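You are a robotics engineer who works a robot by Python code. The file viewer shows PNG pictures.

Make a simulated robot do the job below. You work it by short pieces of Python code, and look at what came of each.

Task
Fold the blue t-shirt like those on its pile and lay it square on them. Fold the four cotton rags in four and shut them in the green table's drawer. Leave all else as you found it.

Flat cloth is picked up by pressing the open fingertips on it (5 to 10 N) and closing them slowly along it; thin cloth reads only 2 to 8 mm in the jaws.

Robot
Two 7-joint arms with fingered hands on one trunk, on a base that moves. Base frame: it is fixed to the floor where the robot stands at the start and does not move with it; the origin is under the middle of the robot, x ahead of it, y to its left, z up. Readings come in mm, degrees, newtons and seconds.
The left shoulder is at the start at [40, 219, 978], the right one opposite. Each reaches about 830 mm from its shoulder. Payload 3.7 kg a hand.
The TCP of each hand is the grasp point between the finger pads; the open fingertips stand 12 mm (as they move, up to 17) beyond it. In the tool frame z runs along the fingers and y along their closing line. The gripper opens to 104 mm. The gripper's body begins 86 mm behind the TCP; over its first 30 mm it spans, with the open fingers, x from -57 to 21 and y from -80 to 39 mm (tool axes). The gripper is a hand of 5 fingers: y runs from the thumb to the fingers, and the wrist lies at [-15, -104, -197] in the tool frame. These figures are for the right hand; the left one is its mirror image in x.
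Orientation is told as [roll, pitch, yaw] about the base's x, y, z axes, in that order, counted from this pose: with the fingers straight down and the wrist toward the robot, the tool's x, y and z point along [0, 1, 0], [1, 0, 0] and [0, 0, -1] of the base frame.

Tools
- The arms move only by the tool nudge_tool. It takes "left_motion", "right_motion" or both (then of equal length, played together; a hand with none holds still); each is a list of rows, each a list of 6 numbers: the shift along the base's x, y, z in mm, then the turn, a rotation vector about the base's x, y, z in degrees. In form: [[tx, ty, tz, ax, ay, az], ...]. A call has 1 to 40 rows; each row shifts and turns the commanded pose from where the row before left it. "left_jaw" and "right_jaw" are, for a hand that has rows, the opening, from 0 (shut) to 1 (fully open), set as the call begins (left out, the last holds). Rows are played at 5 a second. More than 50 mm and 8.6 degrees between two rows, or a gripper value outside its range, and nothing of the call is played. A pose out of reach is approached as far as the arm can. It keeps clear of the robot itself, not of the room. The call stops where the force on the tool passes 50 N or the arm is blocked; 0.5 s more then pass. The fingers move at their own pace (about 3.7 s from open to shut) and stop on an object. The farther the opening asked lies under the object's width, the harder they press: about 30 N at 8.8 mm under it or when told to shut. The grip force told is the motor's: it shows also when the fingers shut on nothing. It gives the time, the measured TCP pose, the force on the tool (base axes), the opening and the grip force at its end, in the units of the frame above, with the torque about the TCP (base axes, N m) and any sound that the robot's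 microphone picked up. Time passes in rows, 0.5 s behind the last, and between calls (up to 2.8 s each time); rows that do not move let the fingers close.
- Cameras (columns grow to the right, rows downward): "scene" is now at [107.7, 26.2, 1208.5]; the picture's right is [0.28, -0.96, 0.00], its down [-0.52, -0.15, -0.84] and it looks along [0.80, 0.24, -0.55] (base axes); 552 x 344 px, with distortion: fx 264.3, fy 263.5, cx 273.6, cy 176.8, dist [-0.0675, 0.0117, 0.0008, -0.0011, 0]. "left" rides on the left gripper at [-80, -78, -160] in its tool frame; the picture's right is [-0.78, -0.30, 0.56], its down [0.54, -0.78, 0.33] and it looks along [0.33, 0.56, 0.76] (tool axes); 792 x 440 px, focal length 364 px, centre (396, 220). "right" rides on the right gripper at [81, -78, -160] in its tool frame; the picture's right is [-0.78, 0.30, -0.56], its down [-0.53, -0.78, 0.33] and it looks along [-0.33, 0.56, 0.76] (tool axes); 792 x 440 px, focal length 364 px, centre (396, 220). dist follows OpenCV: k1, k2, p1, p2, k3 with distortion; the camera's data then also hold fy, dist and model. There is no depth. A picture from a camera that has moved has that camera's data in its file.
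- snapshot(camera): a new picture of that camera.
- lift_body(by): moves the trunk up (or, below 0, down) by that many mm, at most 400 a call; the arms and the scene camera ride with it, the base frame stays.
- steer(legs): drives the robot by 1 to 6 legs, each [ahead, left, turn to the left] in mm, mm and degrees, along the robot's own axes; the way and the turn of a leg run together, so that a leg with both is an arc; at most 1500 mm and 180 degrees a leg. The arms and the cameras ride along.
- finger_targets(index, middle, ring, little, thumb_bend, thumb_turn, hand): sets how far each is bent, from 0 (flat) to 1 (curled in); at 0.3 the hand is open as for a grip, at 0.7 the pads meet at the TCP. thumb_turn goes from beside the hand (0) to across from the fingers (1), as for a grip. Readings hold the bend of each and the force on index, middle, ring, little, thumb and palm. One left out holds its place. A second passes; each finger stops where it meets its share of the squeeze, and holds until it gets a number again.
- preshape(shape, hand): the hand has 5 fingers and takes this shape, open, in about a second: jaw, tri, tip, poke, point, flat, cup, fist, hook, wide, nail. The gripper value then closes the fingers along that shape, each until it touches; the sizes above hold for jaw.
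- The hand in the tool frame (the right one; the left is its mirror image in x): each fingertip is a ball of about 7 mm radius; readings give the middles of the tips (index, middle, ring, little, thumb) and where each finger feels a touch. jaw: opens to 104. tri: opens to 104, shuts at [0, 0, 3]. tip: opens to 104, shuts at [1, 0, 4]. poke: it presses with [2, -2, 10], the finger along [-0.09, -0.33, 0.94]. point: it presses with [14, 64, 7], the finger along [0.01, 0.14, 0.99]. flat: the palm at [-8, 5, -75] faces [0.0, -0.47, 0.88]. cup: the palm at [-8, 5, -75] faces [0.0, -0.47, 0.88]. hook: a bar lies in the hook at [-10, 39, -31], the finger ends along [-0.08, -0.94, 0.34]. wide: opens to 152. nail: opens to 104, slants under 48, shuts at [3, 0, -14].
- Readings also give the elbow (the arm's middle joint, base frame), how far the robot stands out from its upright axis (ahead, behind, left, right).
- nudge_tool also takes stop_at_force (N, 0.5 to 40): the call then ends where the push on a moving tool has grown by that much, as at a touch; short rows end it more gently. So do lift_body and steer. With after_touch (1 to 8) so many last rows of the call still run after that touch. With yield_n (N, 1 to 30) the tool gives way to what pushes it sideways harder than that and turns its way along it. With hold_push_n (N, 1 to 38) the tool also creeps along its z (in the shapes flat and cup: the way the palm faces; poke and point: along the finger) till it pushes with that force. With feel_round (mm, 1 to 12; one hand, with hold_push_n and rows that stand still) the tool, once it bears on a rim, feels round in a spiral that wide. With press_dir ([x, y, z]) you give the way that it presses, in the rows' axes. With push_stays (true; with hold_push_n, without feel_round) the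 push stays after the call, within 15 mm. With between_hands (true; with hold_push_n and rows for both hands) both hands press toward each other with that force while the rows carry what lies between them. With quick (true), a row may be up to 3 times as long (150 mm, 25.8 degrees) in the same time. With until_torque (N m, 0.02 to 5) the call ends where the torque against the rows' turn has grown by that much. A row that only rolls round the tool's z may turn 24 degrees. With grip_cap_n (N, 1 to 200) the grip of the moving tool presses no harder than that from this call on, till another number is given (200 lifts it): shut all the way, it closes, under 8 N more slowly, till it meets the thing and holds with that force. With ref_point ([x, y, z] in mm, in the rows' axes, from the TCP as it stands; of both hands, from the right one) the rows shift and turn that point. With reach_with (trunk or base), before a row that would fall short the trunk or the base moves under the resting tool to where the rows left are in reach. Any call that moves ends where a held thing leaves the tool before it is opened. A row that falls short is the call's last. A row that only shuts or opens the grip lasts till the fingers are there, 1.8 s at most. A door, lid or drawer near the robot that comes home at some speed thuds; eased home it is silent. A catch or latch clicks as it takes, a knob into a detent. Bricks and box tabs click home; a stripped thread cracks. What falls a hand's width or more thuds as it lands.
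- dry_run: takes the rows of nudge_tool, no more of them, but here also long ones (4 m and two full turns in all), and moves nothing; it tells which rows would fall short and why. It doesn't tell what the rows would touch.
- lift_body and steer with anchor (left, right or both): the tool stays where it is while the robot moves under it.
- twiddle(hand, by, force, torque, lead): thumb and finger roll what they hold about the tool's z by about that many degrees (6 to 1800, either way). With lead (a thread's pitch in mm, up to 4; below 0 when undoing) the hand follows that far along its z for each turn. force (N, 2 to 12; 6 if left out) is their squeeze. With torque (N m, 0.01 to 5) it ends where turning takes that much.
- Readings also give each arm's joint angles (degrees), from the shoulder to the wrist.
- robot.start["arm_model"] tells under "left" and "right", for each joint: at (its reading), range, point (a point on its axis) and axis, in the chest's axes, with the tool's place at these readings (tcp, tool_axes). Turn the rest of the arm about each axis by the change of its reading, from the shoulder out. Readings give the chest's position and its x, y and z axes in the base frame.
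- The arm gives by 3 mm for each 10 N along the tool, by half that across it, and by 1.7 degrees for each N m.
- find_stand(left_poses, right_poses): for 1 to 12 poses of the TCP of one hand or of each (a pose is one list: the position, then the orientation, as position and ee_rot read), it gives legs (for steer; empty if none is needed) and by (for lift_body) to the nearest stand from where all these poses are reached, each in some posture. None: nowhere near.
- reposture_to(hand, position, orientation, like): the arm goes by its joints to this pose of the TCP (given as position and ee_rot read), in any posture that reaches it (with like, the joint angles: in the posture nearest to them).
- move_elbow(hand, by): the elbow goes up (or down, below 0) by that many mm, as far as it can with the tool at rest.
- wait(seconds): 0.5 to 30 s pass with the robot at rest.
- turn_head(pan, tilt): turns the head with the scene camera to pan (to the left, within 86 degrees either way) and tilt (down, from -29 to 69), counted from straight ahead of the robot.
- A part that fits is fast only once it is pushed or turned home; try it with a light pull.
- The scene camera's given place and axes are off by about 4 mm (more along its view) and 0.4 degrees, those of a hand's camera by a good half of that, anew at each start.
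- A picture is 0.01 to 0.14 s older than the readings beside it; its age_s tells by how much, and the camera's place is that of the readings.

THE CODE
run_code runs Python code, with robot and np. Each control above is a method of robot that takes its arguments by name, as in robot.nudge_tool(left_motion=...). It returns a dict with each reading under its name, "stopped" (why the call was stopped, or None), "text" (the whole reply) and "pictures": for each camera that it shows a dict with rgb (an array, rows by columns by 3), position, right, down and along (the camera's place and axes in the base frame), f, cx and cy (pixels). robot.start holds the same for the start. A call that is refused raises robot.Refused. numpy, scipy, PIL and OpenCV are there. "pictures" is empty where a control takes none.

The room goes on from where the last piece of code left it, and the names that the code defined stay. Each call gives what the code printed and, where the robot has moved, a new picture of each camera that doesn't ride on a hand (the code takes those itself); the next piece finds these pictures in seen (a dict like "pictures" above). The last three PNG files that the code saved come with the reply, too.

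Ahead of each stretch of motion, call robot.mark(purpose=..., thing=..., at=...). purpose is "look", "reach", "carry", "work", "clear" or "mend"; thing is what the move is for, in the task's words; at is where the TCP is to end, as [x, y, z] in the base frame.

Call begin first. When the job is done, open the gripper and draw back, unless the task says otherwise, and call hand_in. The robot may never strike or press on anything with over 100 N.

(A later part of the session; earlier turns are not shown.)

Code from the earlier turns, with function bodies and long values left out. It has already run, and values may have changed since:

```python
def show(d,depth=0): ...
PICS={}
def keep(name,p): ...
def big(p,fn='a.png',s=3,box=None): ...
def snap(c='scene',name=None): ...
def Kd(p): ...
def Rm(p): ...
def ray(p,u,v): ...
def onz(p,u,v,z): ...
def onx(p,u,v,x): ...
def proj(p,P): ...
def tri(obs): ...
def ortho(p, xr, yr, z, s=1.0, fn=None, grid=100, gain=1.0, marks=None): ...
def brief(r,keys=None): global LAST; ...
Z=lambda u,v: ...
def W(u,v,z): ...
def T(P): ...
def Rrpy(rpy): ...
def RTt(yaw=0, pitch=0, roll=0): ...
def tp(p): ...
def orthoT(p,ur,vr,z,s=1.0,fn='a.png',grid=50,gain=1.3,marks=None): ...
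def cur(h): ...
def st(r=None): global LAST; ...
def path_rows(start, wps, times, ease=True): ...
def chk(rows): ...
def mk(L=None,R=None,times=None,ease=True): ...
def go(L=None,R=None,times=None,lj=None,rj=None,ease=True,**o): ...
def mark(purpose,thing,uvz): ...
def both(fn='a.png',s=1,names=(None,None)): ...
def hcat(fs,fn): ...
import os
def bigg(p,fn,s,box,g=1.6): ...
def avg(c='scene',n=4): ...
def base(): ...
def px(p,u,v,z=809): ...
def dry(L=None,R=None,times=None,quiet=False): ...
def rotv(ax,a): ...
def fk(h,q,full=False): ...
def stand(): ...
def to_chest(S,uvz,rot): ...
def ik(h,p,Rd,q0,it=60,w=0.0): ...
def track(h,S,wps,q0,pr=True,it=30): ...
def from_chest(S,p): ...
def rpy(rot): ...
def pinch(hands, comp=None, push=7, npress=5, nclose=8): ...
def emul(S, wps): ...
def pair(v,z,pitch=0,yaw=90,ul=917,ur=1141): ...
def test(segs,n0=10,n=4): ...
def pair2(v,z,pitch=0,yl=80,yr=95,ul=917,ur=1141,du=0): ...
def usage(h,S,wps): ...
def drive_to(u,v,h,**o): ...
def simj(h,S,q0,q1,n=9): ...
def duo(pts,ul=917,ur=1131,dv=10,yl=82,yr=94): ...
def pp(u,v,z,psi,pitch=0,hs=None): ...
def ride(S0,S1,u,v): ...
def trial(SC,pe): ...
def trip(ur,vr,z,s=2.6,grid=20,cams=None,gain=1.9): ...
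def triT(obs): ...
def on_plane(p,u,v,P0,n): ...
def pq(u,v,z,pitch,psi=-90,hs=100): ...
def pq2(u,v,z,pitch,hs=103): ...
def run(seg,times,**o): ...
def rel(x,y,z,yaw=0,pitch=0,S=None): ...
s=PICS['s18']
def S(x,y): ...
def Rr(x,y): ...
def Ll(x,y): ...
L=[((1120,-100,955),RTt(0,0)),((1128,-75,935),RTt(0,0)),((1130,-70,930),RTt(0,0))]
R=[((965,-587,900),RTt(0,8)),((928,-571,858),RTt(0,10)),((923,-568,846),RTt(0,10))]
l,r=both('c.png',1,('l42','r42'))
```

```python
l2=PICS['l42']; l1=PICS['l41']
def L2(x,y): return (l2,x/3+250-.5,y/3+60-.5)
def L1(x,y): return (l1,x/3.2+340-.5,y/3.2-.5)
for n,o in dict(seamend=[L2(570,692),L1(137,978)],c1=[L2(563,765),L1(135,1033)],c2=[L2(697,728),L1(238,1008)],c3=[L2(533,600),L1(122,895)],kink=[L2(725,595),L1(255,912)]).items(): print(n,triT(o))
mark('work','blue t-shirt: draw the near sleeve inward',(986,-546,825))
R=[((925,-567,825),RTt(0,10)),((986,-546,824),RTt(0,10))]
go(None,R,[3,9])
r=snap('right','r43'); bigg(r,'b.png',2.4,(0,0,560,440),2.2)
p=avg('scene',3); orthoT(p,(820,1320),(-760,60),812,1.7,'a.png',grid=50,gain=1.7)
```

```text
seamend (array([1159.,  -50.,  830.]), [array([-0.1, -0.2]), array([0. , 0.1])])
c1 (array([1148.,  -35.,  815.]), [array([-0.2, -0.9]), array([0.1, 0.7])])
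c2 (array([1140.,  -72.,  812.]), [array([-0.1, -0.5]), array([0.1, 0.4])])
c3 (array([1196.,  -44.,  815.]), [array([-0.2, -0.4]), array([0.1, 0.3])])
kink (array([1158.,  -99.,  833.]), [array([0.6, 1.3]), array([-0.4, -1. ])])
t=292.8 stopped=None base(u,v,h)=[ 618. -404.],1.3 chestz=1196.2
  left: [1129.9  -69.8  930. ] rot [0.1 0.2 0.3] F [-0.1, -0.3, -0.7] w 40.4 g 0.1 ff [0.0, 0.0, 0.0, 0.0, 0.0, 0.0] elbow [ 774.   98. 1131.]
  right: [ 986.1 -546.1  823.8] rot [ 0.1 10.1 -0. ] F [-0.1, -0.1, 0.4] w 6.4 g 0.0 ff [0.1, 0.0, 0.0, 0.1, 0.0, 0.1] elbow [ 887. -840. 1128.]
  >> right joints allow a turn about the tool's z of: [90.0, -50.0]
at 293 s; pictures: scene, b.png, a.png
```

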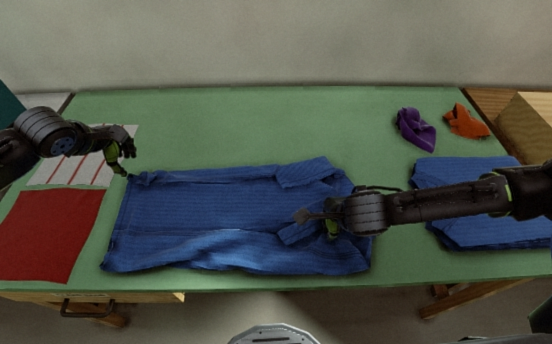

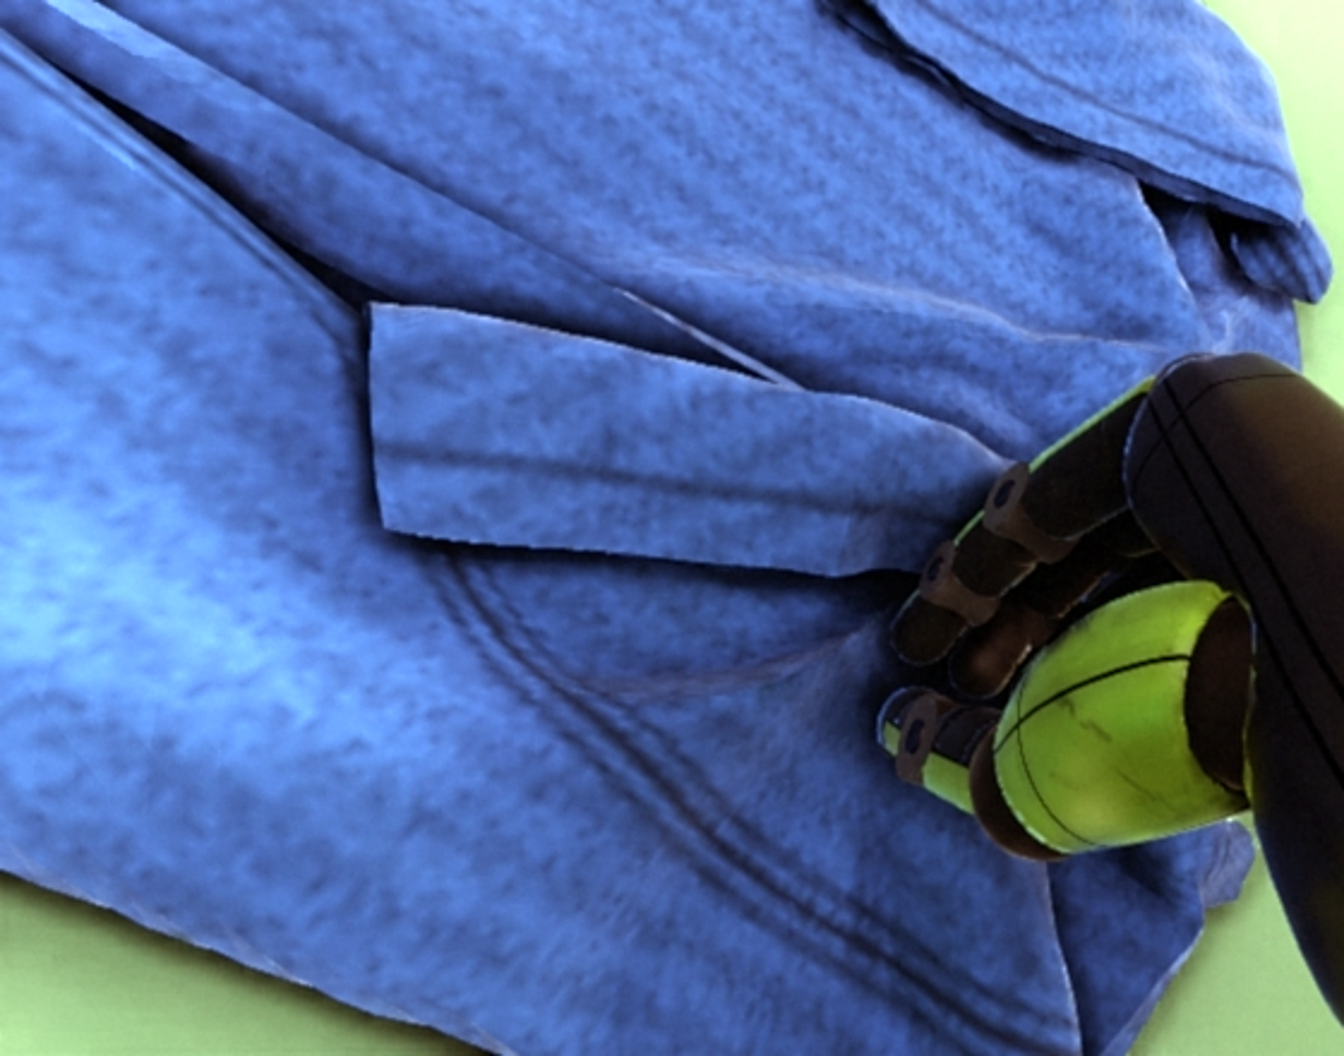

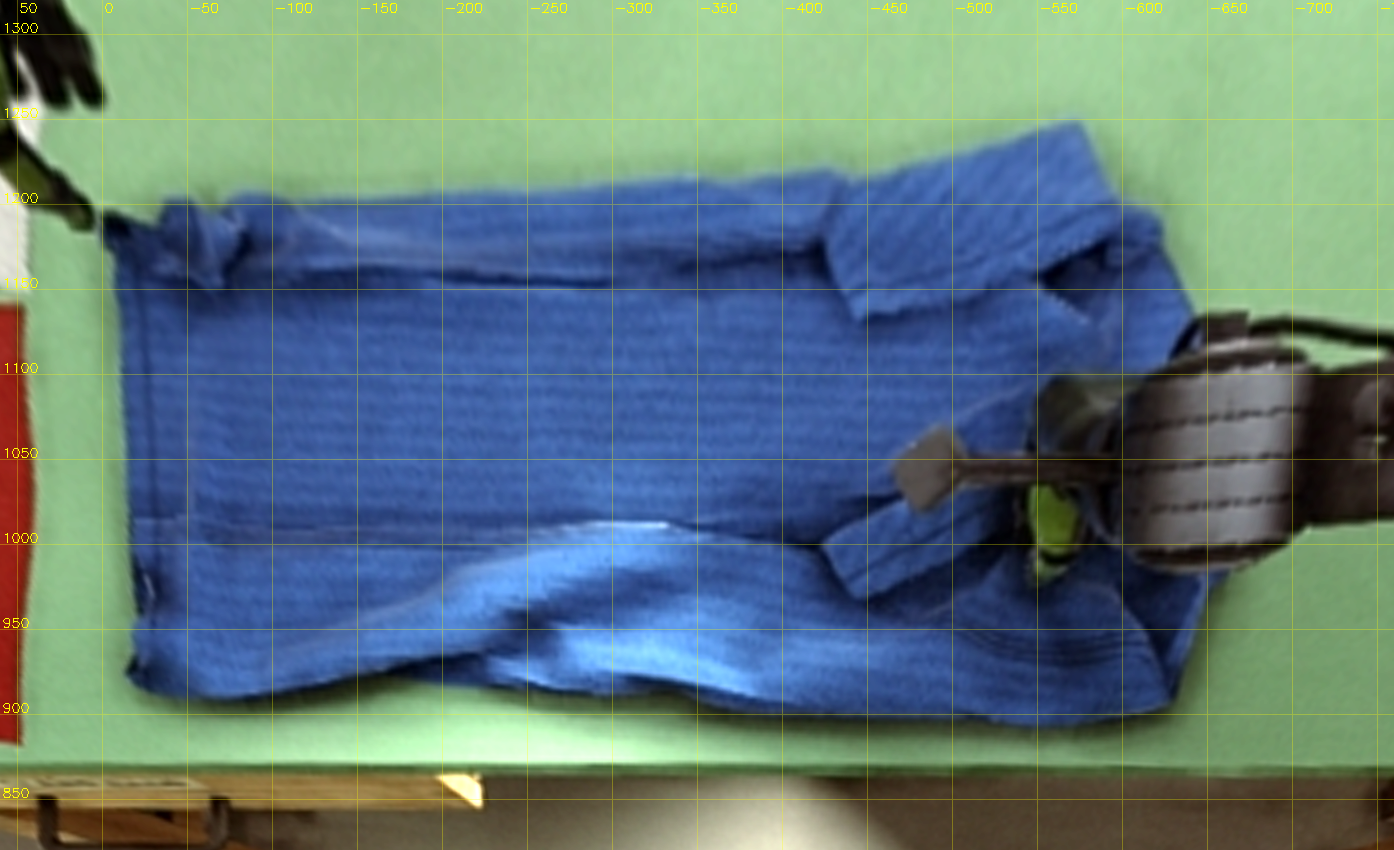

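```python
r=PICS['r43']
for z in (822,832,842):
    print(z,[px(r,x/2.4,y/2.4,z)[:2].round().tolist() for x,y in [(371,304),(385,528),(835,577),(850,395),(1010,460),(920,570)]])
r2=PICS['r42']
print(triT([(r2,472/2.4,101/2.4),(PICS['s18'],903/4.8+89.5,432/4.8+144.5)]),triT([(r2,437/2.4,270/2.4),(PICS['s18'],935/4.8+89.5,503/4.8+144.5)]))
```

```text
822 [[993.0, -418.0], [961.0, -442.0], [996.0, -515.0], [1034.0, -499.0], [1045.0, -541.0], [1008.0, -532.0]]
832 [[990.0, -421.0], [959.0, -443.0], [992.0, -513.0], [1028.0, -497.0], [1039.0, -537.0], [1004.0, -528.0]]
842 [[986.0, -424.0], [958.0, -445.0], [989.0, -510.0], [1023.0, -495.0], [1033.0, -533.0], [1000.0, -525.0]]
(array([ 982., -425.,  835.]), [array([ 2. , -1.5]), array([-0.1,  0.5])]) (array([ 948., -439.,  831.]), [array([ 0.7, -1.1]), array([0. , 0.3])])
at 293 s; pictures: none, as the robot has not moved
```

```python
mark('work','blue t-shirt: stroke the near cuff flat',(1066,-480,826))
R=[((984,-540,846),RTt(8,10)),((993,-514,848),RTt(20,10)),((996,-512,832),RTt(22,10)),((1030,-497,828),RTt(22,10)),((1068,-480,826),RTt(22,8)),((1095,-485,862),RTt(18,4)),((1165,-535,885),RTt(10,-4)),((1195,-548,868),RTt(8,-6))]
L=[((1131,-70,929),RTt(0,0)),((1133,-70,926),RTt(0,0)),((1135,-70,923),RTt(0,0)),((1139,-70,917),RTt(0,0)),((1145,-70,908),RTt(0,-1)),((1152,-71,897),RTt(0,-2)),((1165,-73,876),RTt(0,-5)),((1172,-75,862),RTt(0,-6))]
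t=[2,4,6,9,12,14,18,21]
d=dry(L,R,t); assert 'every row is in reach' in d['text']
go(L,R,t,lj=0.05)
l,r=both('c.png',1,('l44','r44'))
bigg(r,'b.png',2.4,(0,0,560,440),2.2)
p=avg('scene',3); PICS['s19']=p; orthoT(p,(820,1320),(-760,60),812,1.7,'a.png',grid=50,gain=1.7)
```

```text
{'left_motion': (7.0, 0.8), 'right_motion': (25.4, 6.0)} every row is in reach
t=297.6 stopped=None base(u,v,h)=[ 618. -404.],1.3 chestz=1197.1
  left: [1171.6  -75.   862.5] rot [-0.2 -6.2 -0.3] F [0.0, 0.0, -0.4] w 5.2 g 0.1 ff [0.0, 0.0, 0.1, 0.0, 0.1, 0.1] elbow [ 791.   80. 1097.]
  right: [1195.2 -549.1  866.8] rot [-0.2 -6.   8.3] F [-0.3, 0.1, -0.1] w 6.4 g 0.1 ff [0.0, 0.0, 0.0, 0.1, 0.0, 0.0] elbow [ 915. -811. 1148.]
  >> left joints allow a turn about the tool's z of: [120.0, -160.0]
  >> right joints allow a turn about the tool's z of: [140.0, -30.0]
at 298 s; pictures: scene, c.png, b.png, a.png
```

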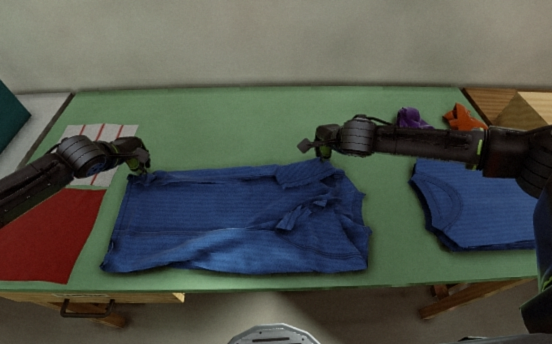

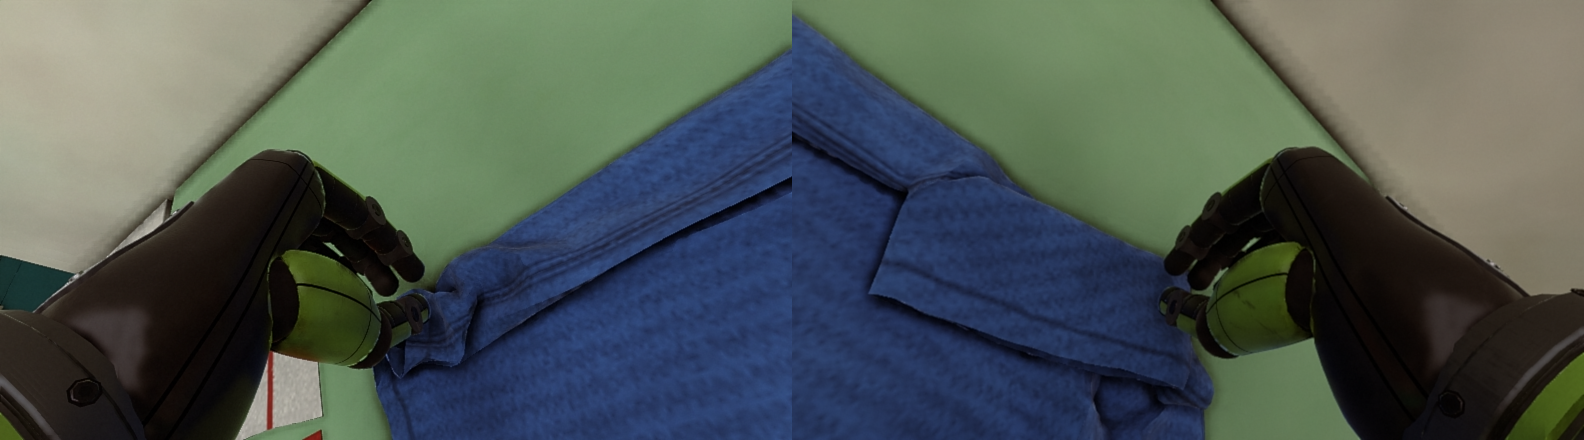

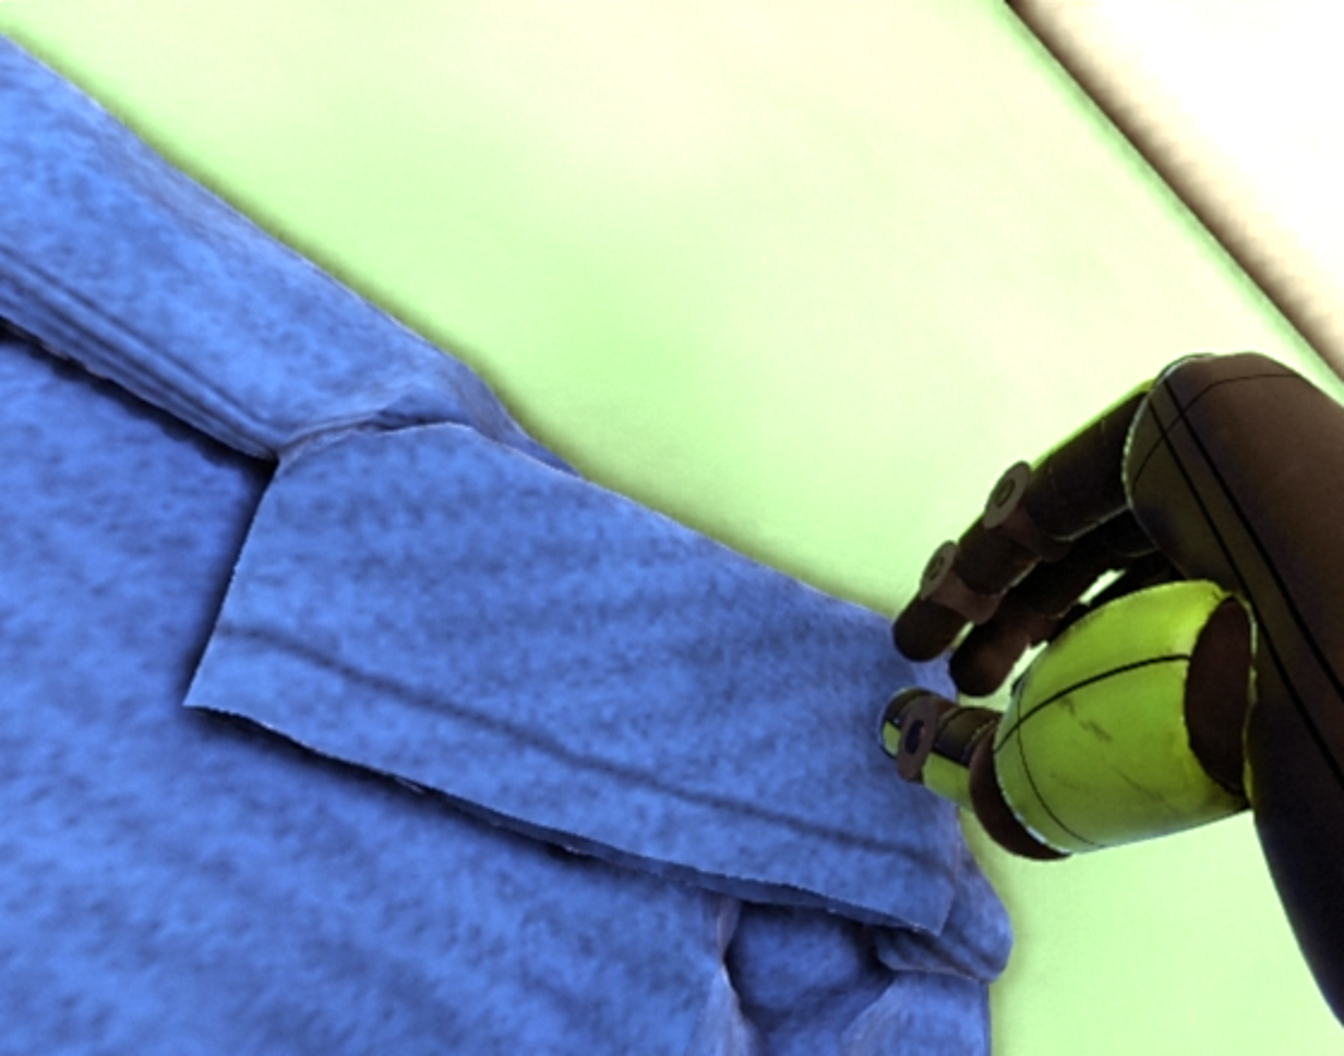

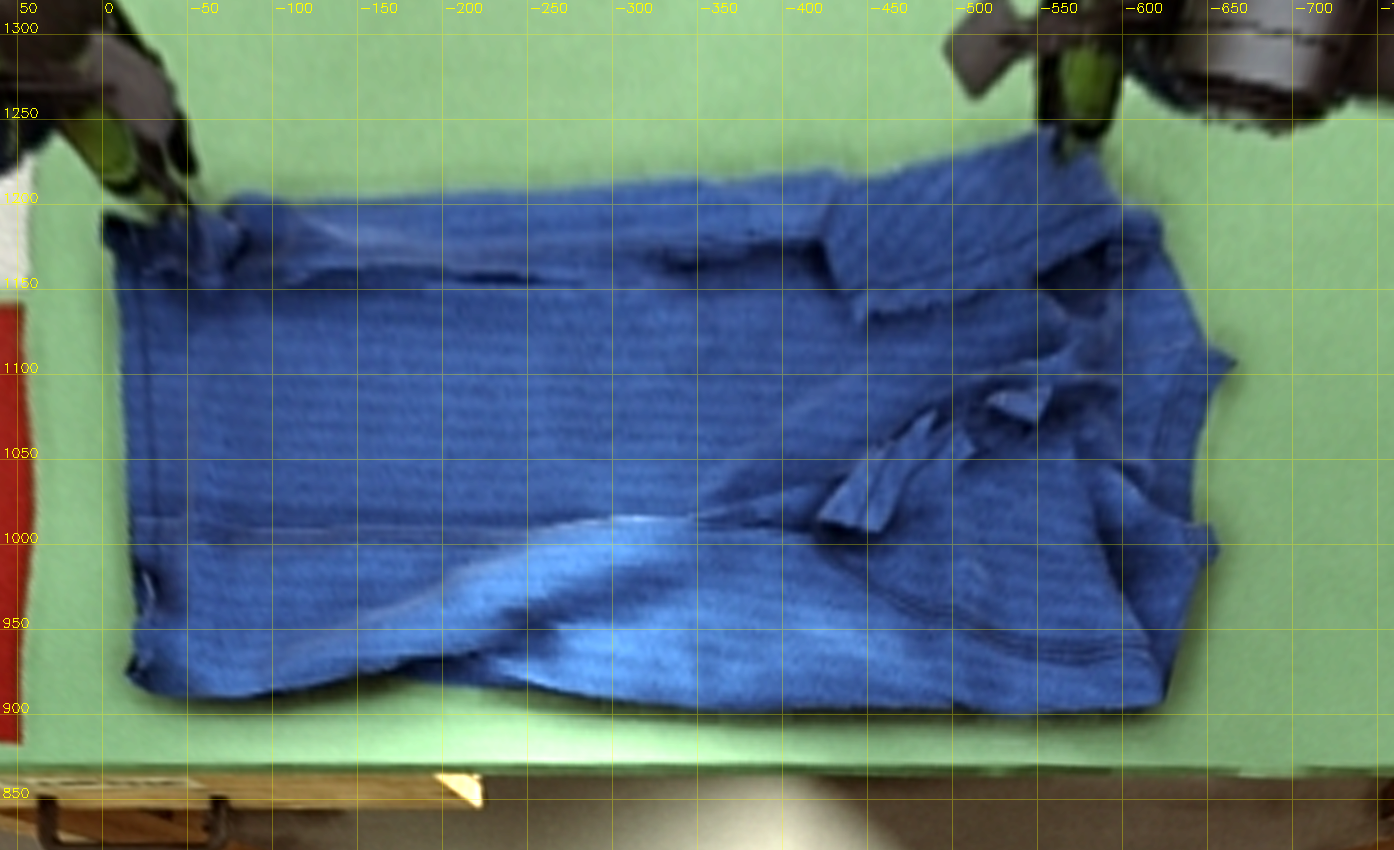

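```python
p=avg('scene',6); PICS['s19']=p
bigg(p,'a.png',10,(250,145,390,280),2.2)
trip((880,1260),(-680,-340),822,s=2.2,grid=20,cams=(p,PICS['r44']),gain=2.2) if False else None
orthoT(p,(880,1260),(-690,-320),822,3.2,'b.png',grid=20,gain=2.2)
```

```text
at 298 s; pictures: a.png, b.png
```

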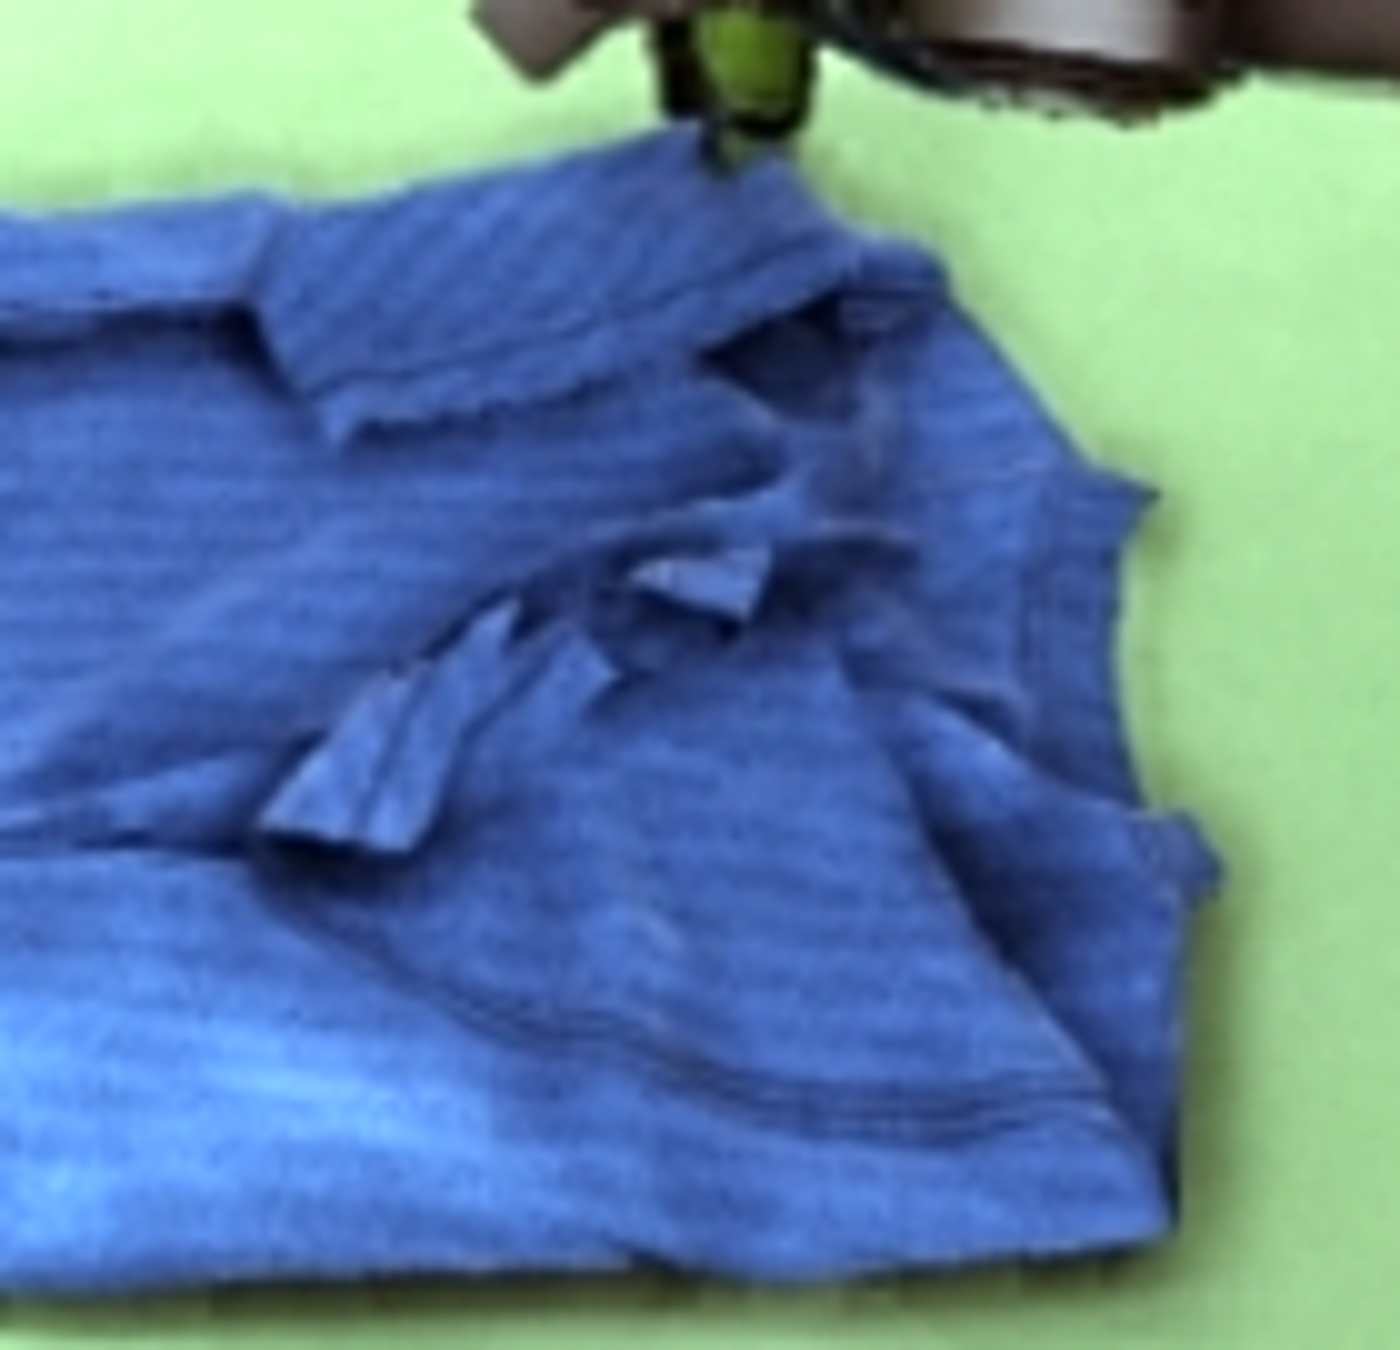

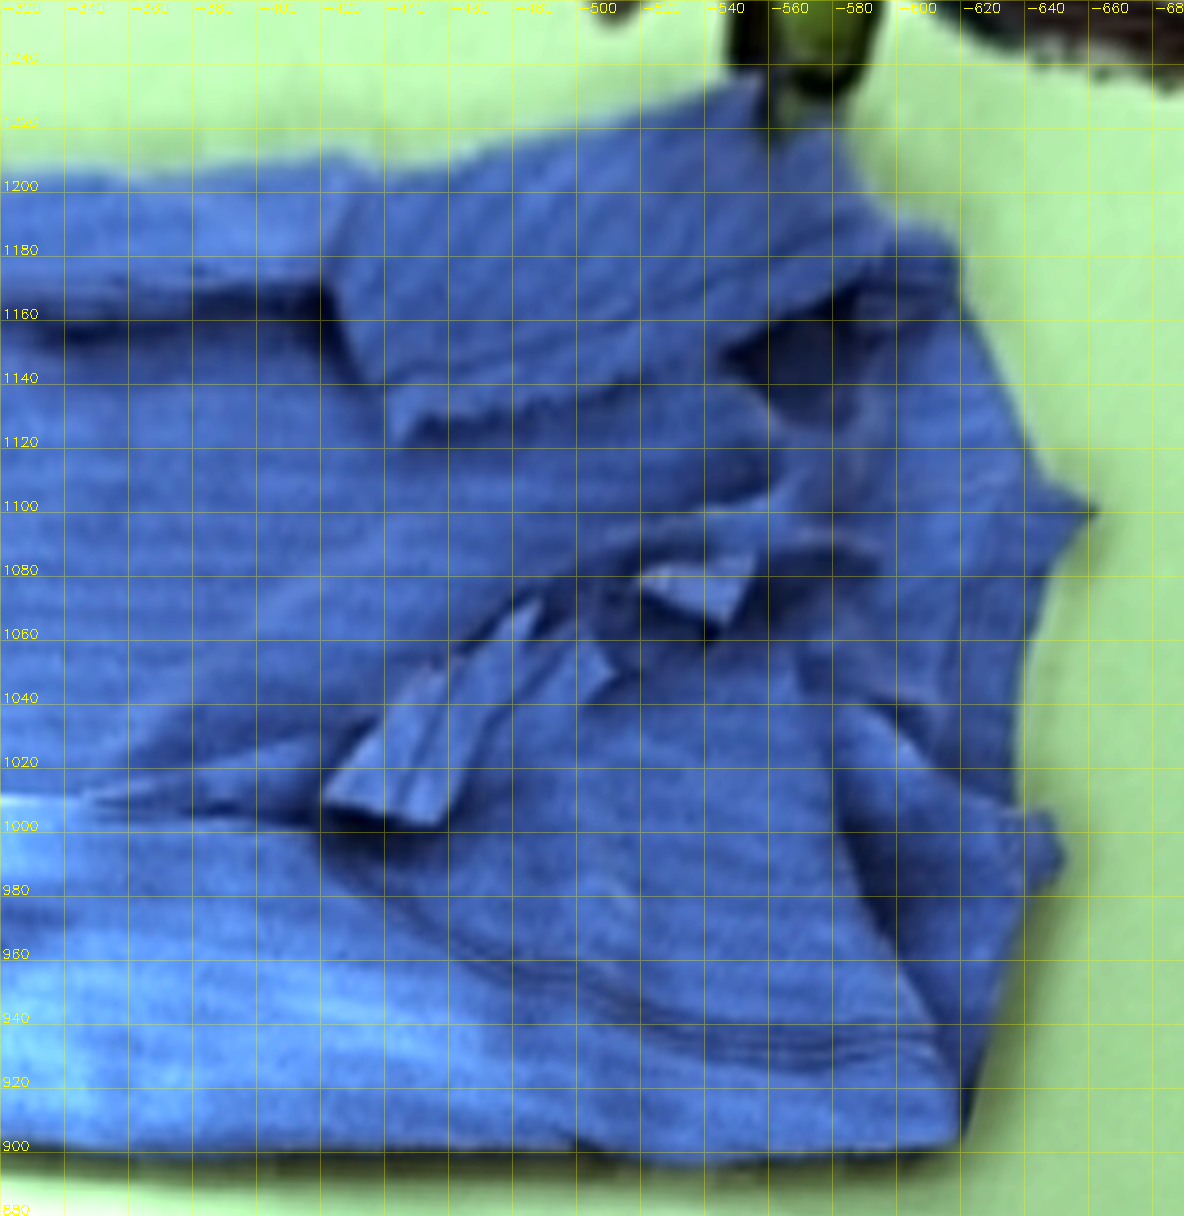

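```python
mark('mend','blue t-shirt: take the near cuff to lay the sleeve anew',(1062,-540,880))
R=[((1140,-548,885),RTt(5,-2)),((1055,-545,893),RTt(0,4))]
go(None,R,[3,7],rj=0.42)
r=avg('right',3); PICS['r45']=r
bigg(r,'b.png',3.2,(130,60,560,440),2.4)
orthoT(r,(940,1200),(-660,-380),828,4,'a.png',grid=20,gain=2.4)
```

```text
t=299.5 stopped=None base(u,v,h)=[ 618. -404.],1.3 chestz=1197.2
  left: [1172.   -75.   861.7] rot [-0.2 -6.2 -0.3] F [0.2, 0.2, 0.1] w 5.2 g 0.1 ff [0.1, 0.0, 0.0, 0.1, 0.1, 0.0] elbow [ 791.   80. 1097.]
  right: [1055.2 -545.   894.2] rot [-0.   3.8 -0.5] F [0.2, -0.1, 0.2] w 43.6 g 0.1 ff [0.1, 0.0, 0.0, 0.0, 0.0, 0.0] elbow [ 896. -839. 1164.]
  >> right joints allow a turn about the tool's z of: [100.0, -230.0]
at 300 s; pictures: scene, b.png, a.png
```

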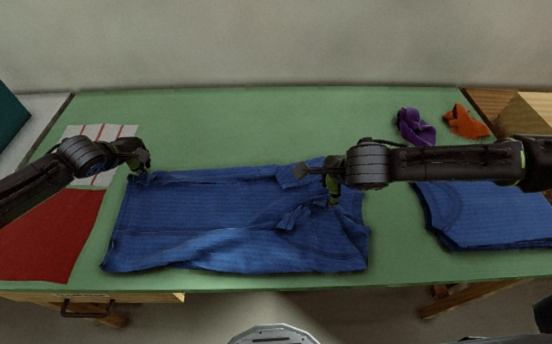

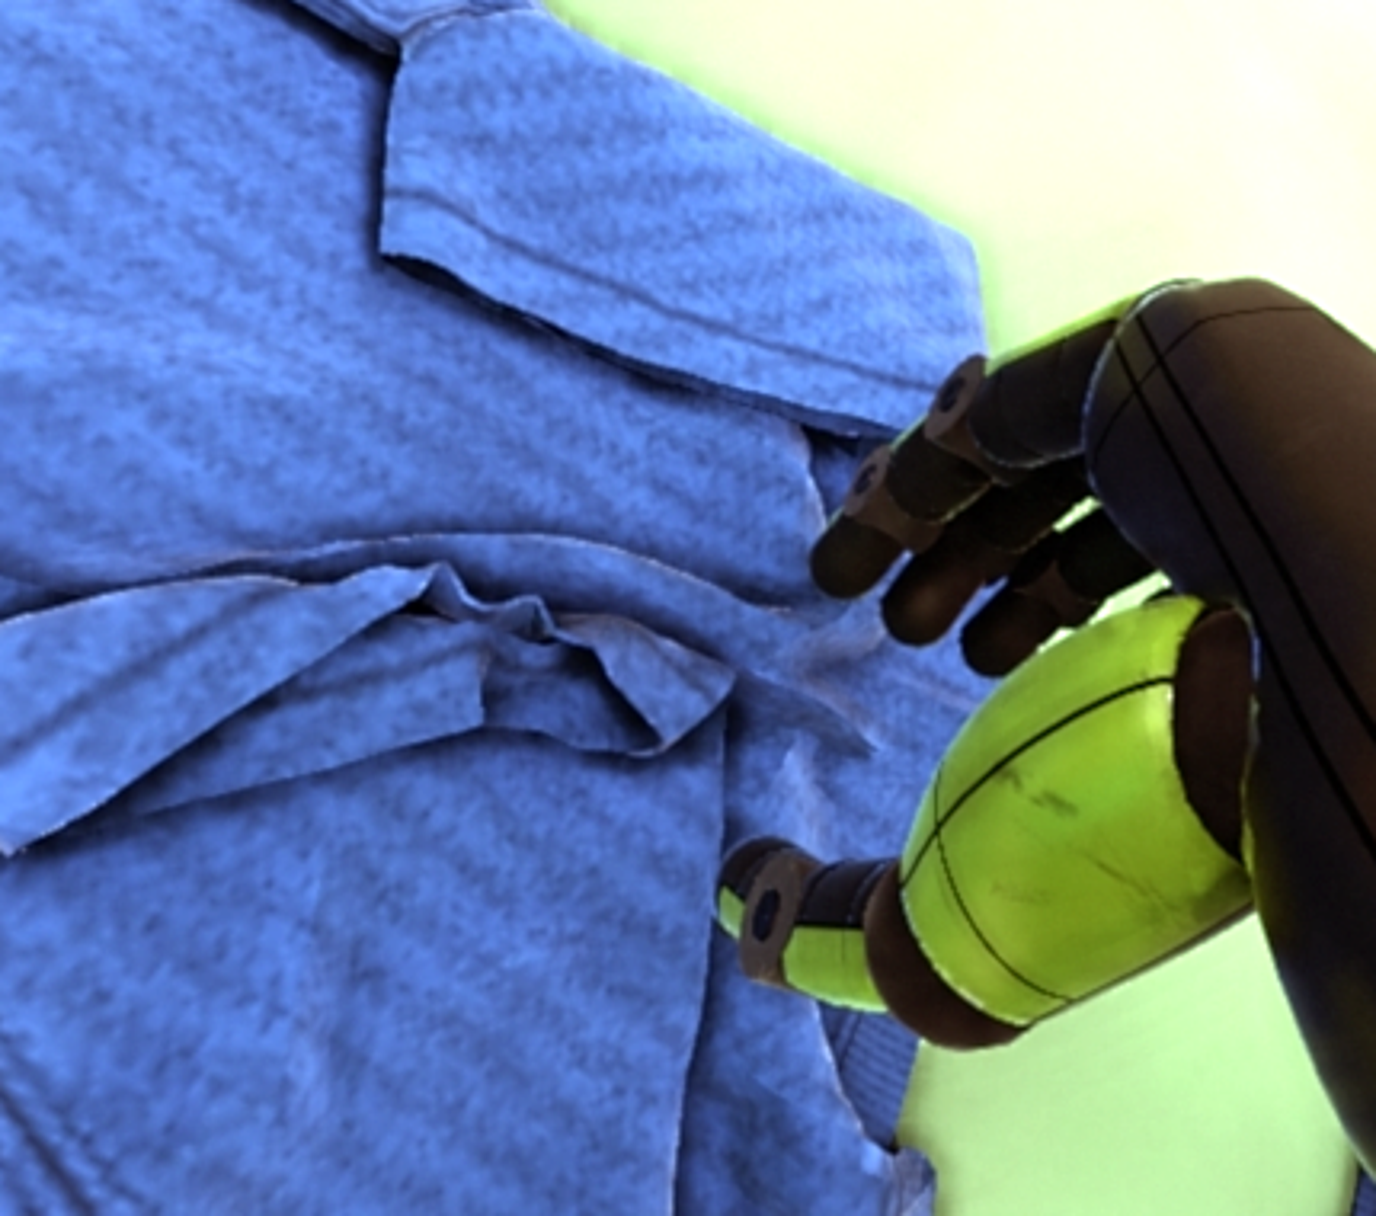

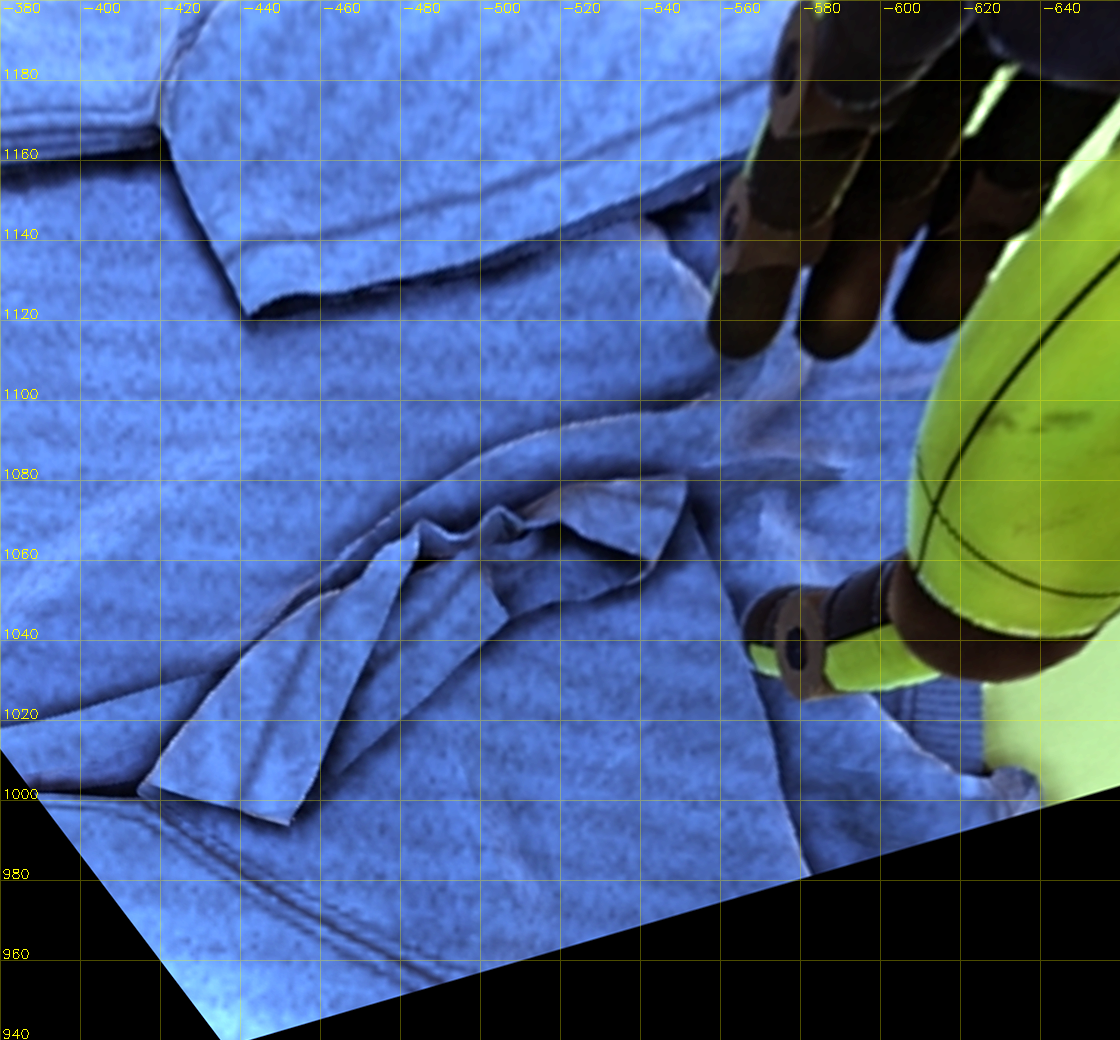

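```python
r=PICS['r45']; s=PICS['s19']
def Rr(x,y): return (r,x/3.2+130-.5,y/3.2+60-.5)
def S(x,y): return (s,x/10+250-.5,y/10+145-.5)
for n,o in dict(foldend=[Rr(736,675),S(770,548)],tip=[Rr(660,748),S(745,622)],apex=[Rr(555,620),S(632,577)],low=[Rr(5,852),S(415,850)],kink=[Rr(483,725),S(617,678)],farlow=[Rr(383,253),S(338,440)],pk=[Rr(437,565),S(520,597)]).items(): print(n,triT(o))
```

```text
foldend (array([1082., -553.,  827.]), [array([ 2.2, -0.1]), array([-0.5,  0.4])])
tip (array([1058., -543.,  831.]), [array([2.2, 0.2]), array([-0.5,  0.3])])
apex (array([1068., -512.,  839.]), [array([5.5, 2.6]), array([-1.5,  0.2])])
low (array([ 993., -454.,  842.]), [array([3.3, 2.9]), array([-0.8, -0.2])])
kink (array([1046., -509.,  827.]), [array([2.4, 1.1]), array([-0.6,  0.1])])
farlow (array([1117., -444.,  833.]), [array([0.1, 2. ]), array([-0.3, -0.4])])
pk (array([1066., -486.,  834.]), [array([2.5, 2.1]), array([-0.8, -0.1])])
at 300 s; pictures: none, as the robot has not moved
```

```python
mark('mend','blue t-shirt: pinch the near cuff',(1082,-535,829))
go(None,[((1066,-536,850),RTt(4,0)),((1067,-536,829),RTt(5,0))],[3,6],rj=0.34)
go(None,[((1081,-535,829),RTt(5,0)),((1081,-535,829),RTt(5,0))],[5,8],rj=0,ease=False)
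r=snap('right','r46')
go(None,[((1062,-540,880),RTt(5,0))],[5])
r2=snap('right','r47')
bigg(r,'t1.png',2.6,(200,120,560,440),2.4); bigg(r2,'t2.png',2.6,(200,120,560,440),2.4); hcat(['t1.png','t2.png'],'b.png'); os.remove('t1.png'); os.remove('t2.png')
p=avg('scene',3); bigg(p,'a.png',7,(240,130,400,285),2.0)
```

```text
t=301.5 stopped=None base(u,v,h)=[ 618. -404.],1.3 chestz=1196.8
  left: [1171.9  -75.   861.9] rot [-0.2 -6.2 -0.3] F [0.3, 0.2, 0.0] w 5.2 g 0.1 ff [0.0, 0.1, 0.0, 0.0, 0.0, 0.0] elbow [ 791.   80. 1097.]
  right: [1067.  -535.9  828.7] rot [-0.1  0.1  5.1] F [0.1, 0.3, 0.1] w 33.2 g 0.0 ff [0.0, 0.0, 0.1, 0.0, 0.1, 0.1] elbow [ 898. -828. 1129.]
  >> right joints allow a turn about the tool's z of: [110.0, -50.0]
t=303.5 stopped=None base(u,v,h)=[ 618. -404.],1.3 chestz=1196.8
  left: [1171.9  -74.9  861.9] rot [-0.2 -6.2 -0.3] F [0.0, -0.1, 0.0] w 5.2 g 0.1 ff [0.0, 0.1, 0.0, 0.0, 0.1, 0.0] elbow [ 791.   80. 1097.]
  right: [1080.8 -534.8  829.7] rot [0.  0.1 5.1] F [-0.3, 0.2, 0.1] w 0.0 g 29.9 ff [0.0, 0.0, 0.0, 0.0, 0.0, 0.0] elbow [ 901. -824. 1130.]
  >> right joints allow a turn about the tool's z of: [110.0, -50.0]
t=305.1 stopped=None base(u,v,h)=[ 618. -404.],1.3 chestz=1196.6
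  left: [1171.8  -74.9  862. ] rot [-0.2 -6.2 -0.3] F [0.2, 0.1, -0.1] w 5.2 g 0.2 ff [0.0, 0.1, 0.1, 0.0, 0.1, 0.0] elbow [ 791.   80. 1097.]
  right: [1062.  -539.7  880. ] rot [-0.1  0.   5.1] F [-0.1, 0.0, 0.2] w 0.0 g 30.3 ff [0.0, 0.0, 0.0, 0.1, 0.0, 0.0] elbow [ 894. -840. 1157.]
  >> right joints allow a turn about the tool's z of: [100.0, -50.0]
at 307 s; pictures: scene, b.png, a.png
```

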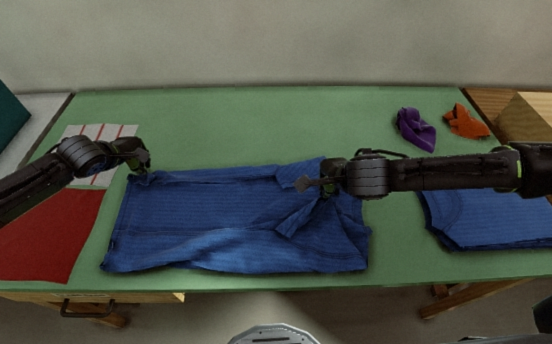

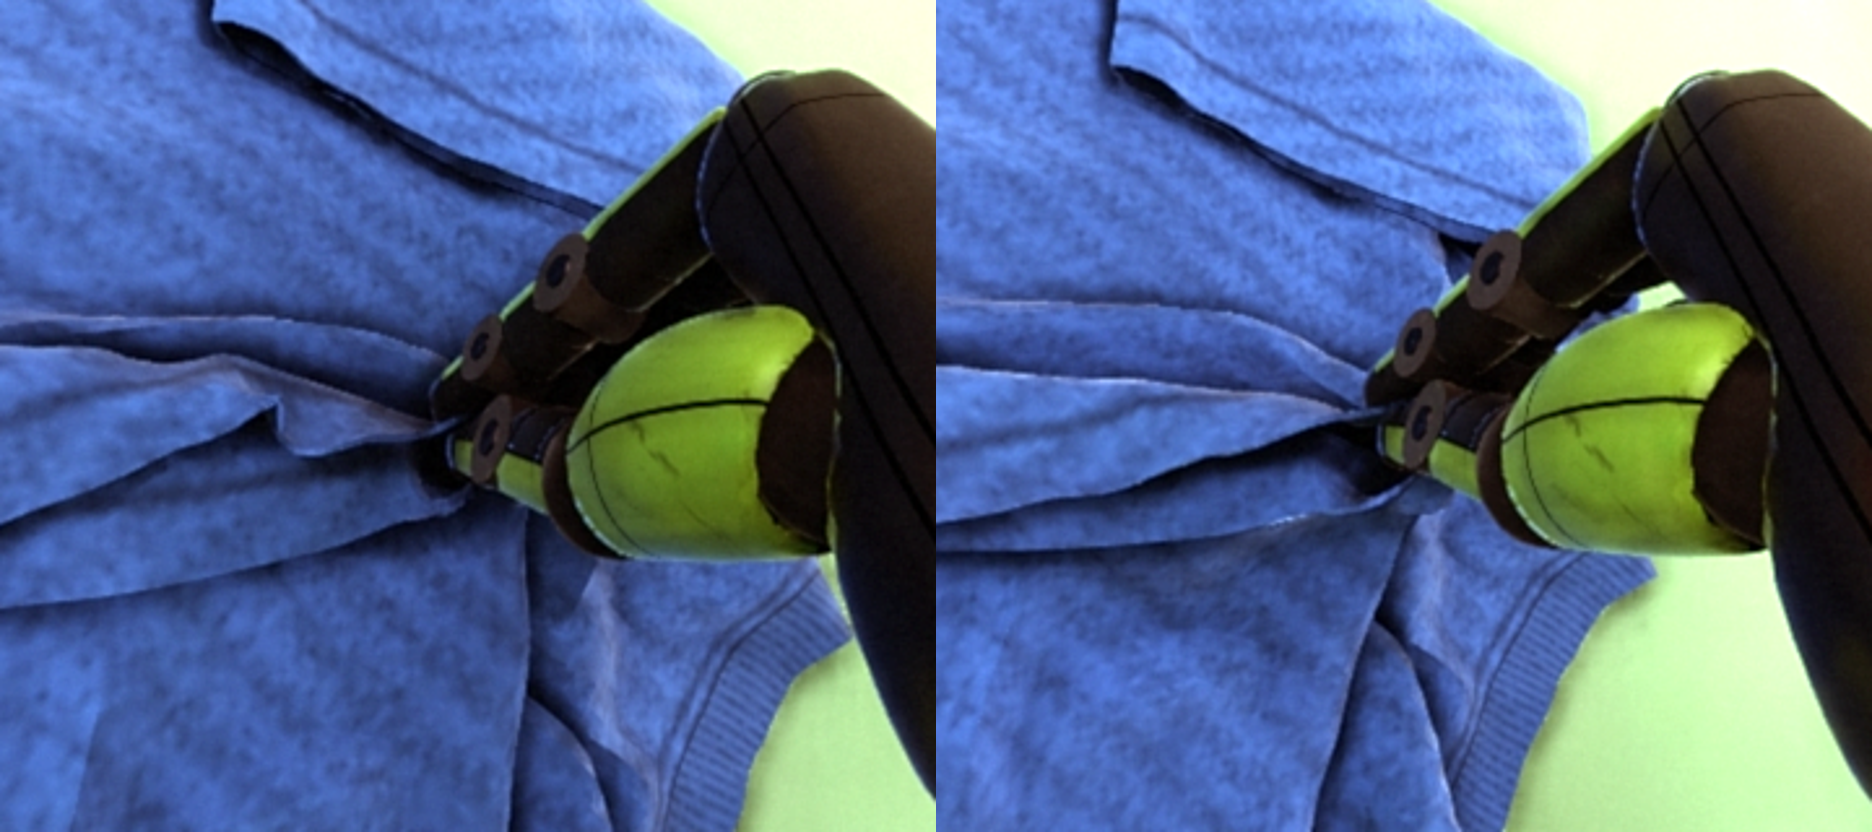

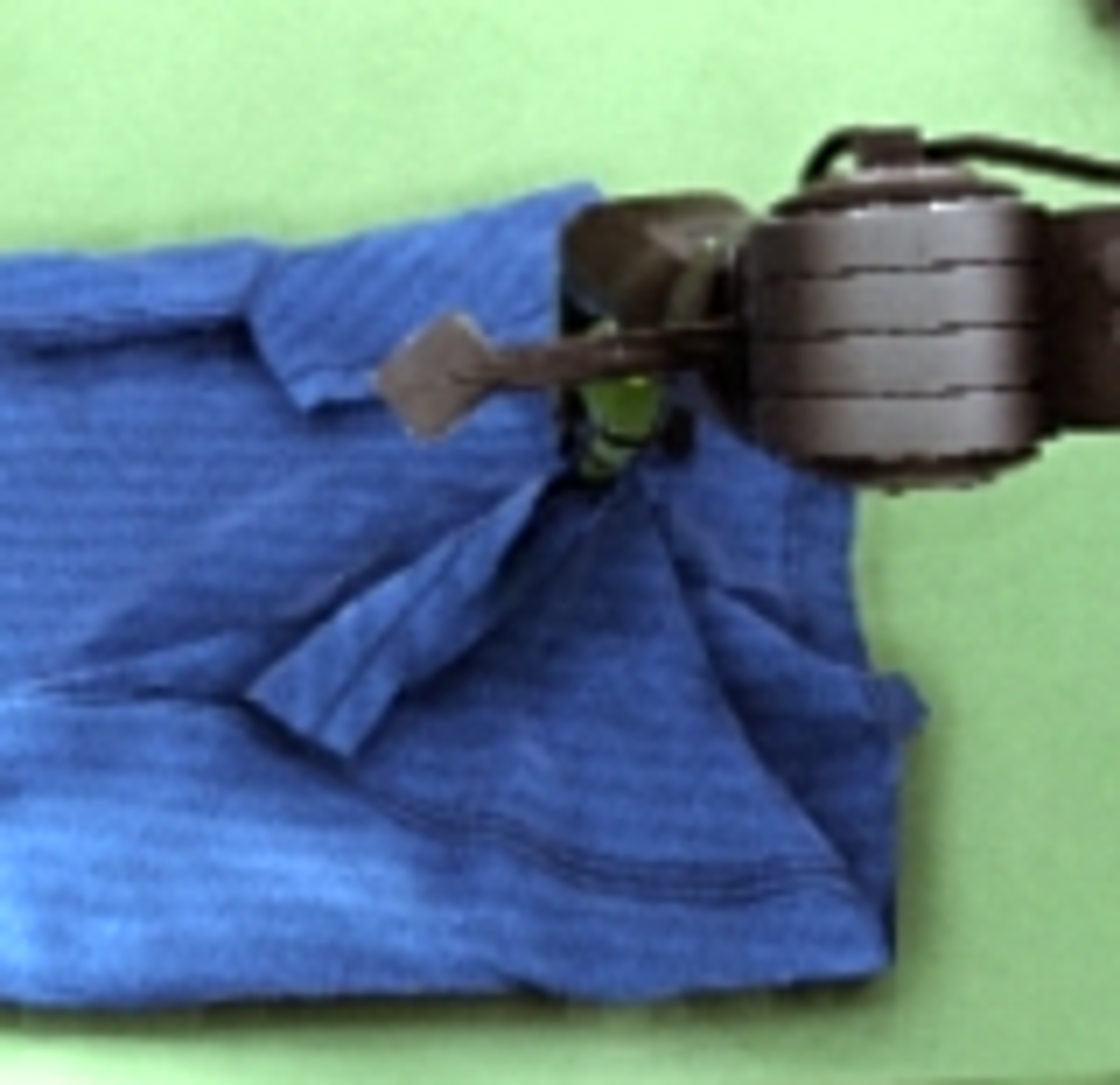

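```python
trip((960,1160),(-640,-380),822,s=3.2,grid=20,cams=(PICS['r45'],PICS['r47']),gain=2.4)
```

```text
at 307 s; pictures: a.png
```

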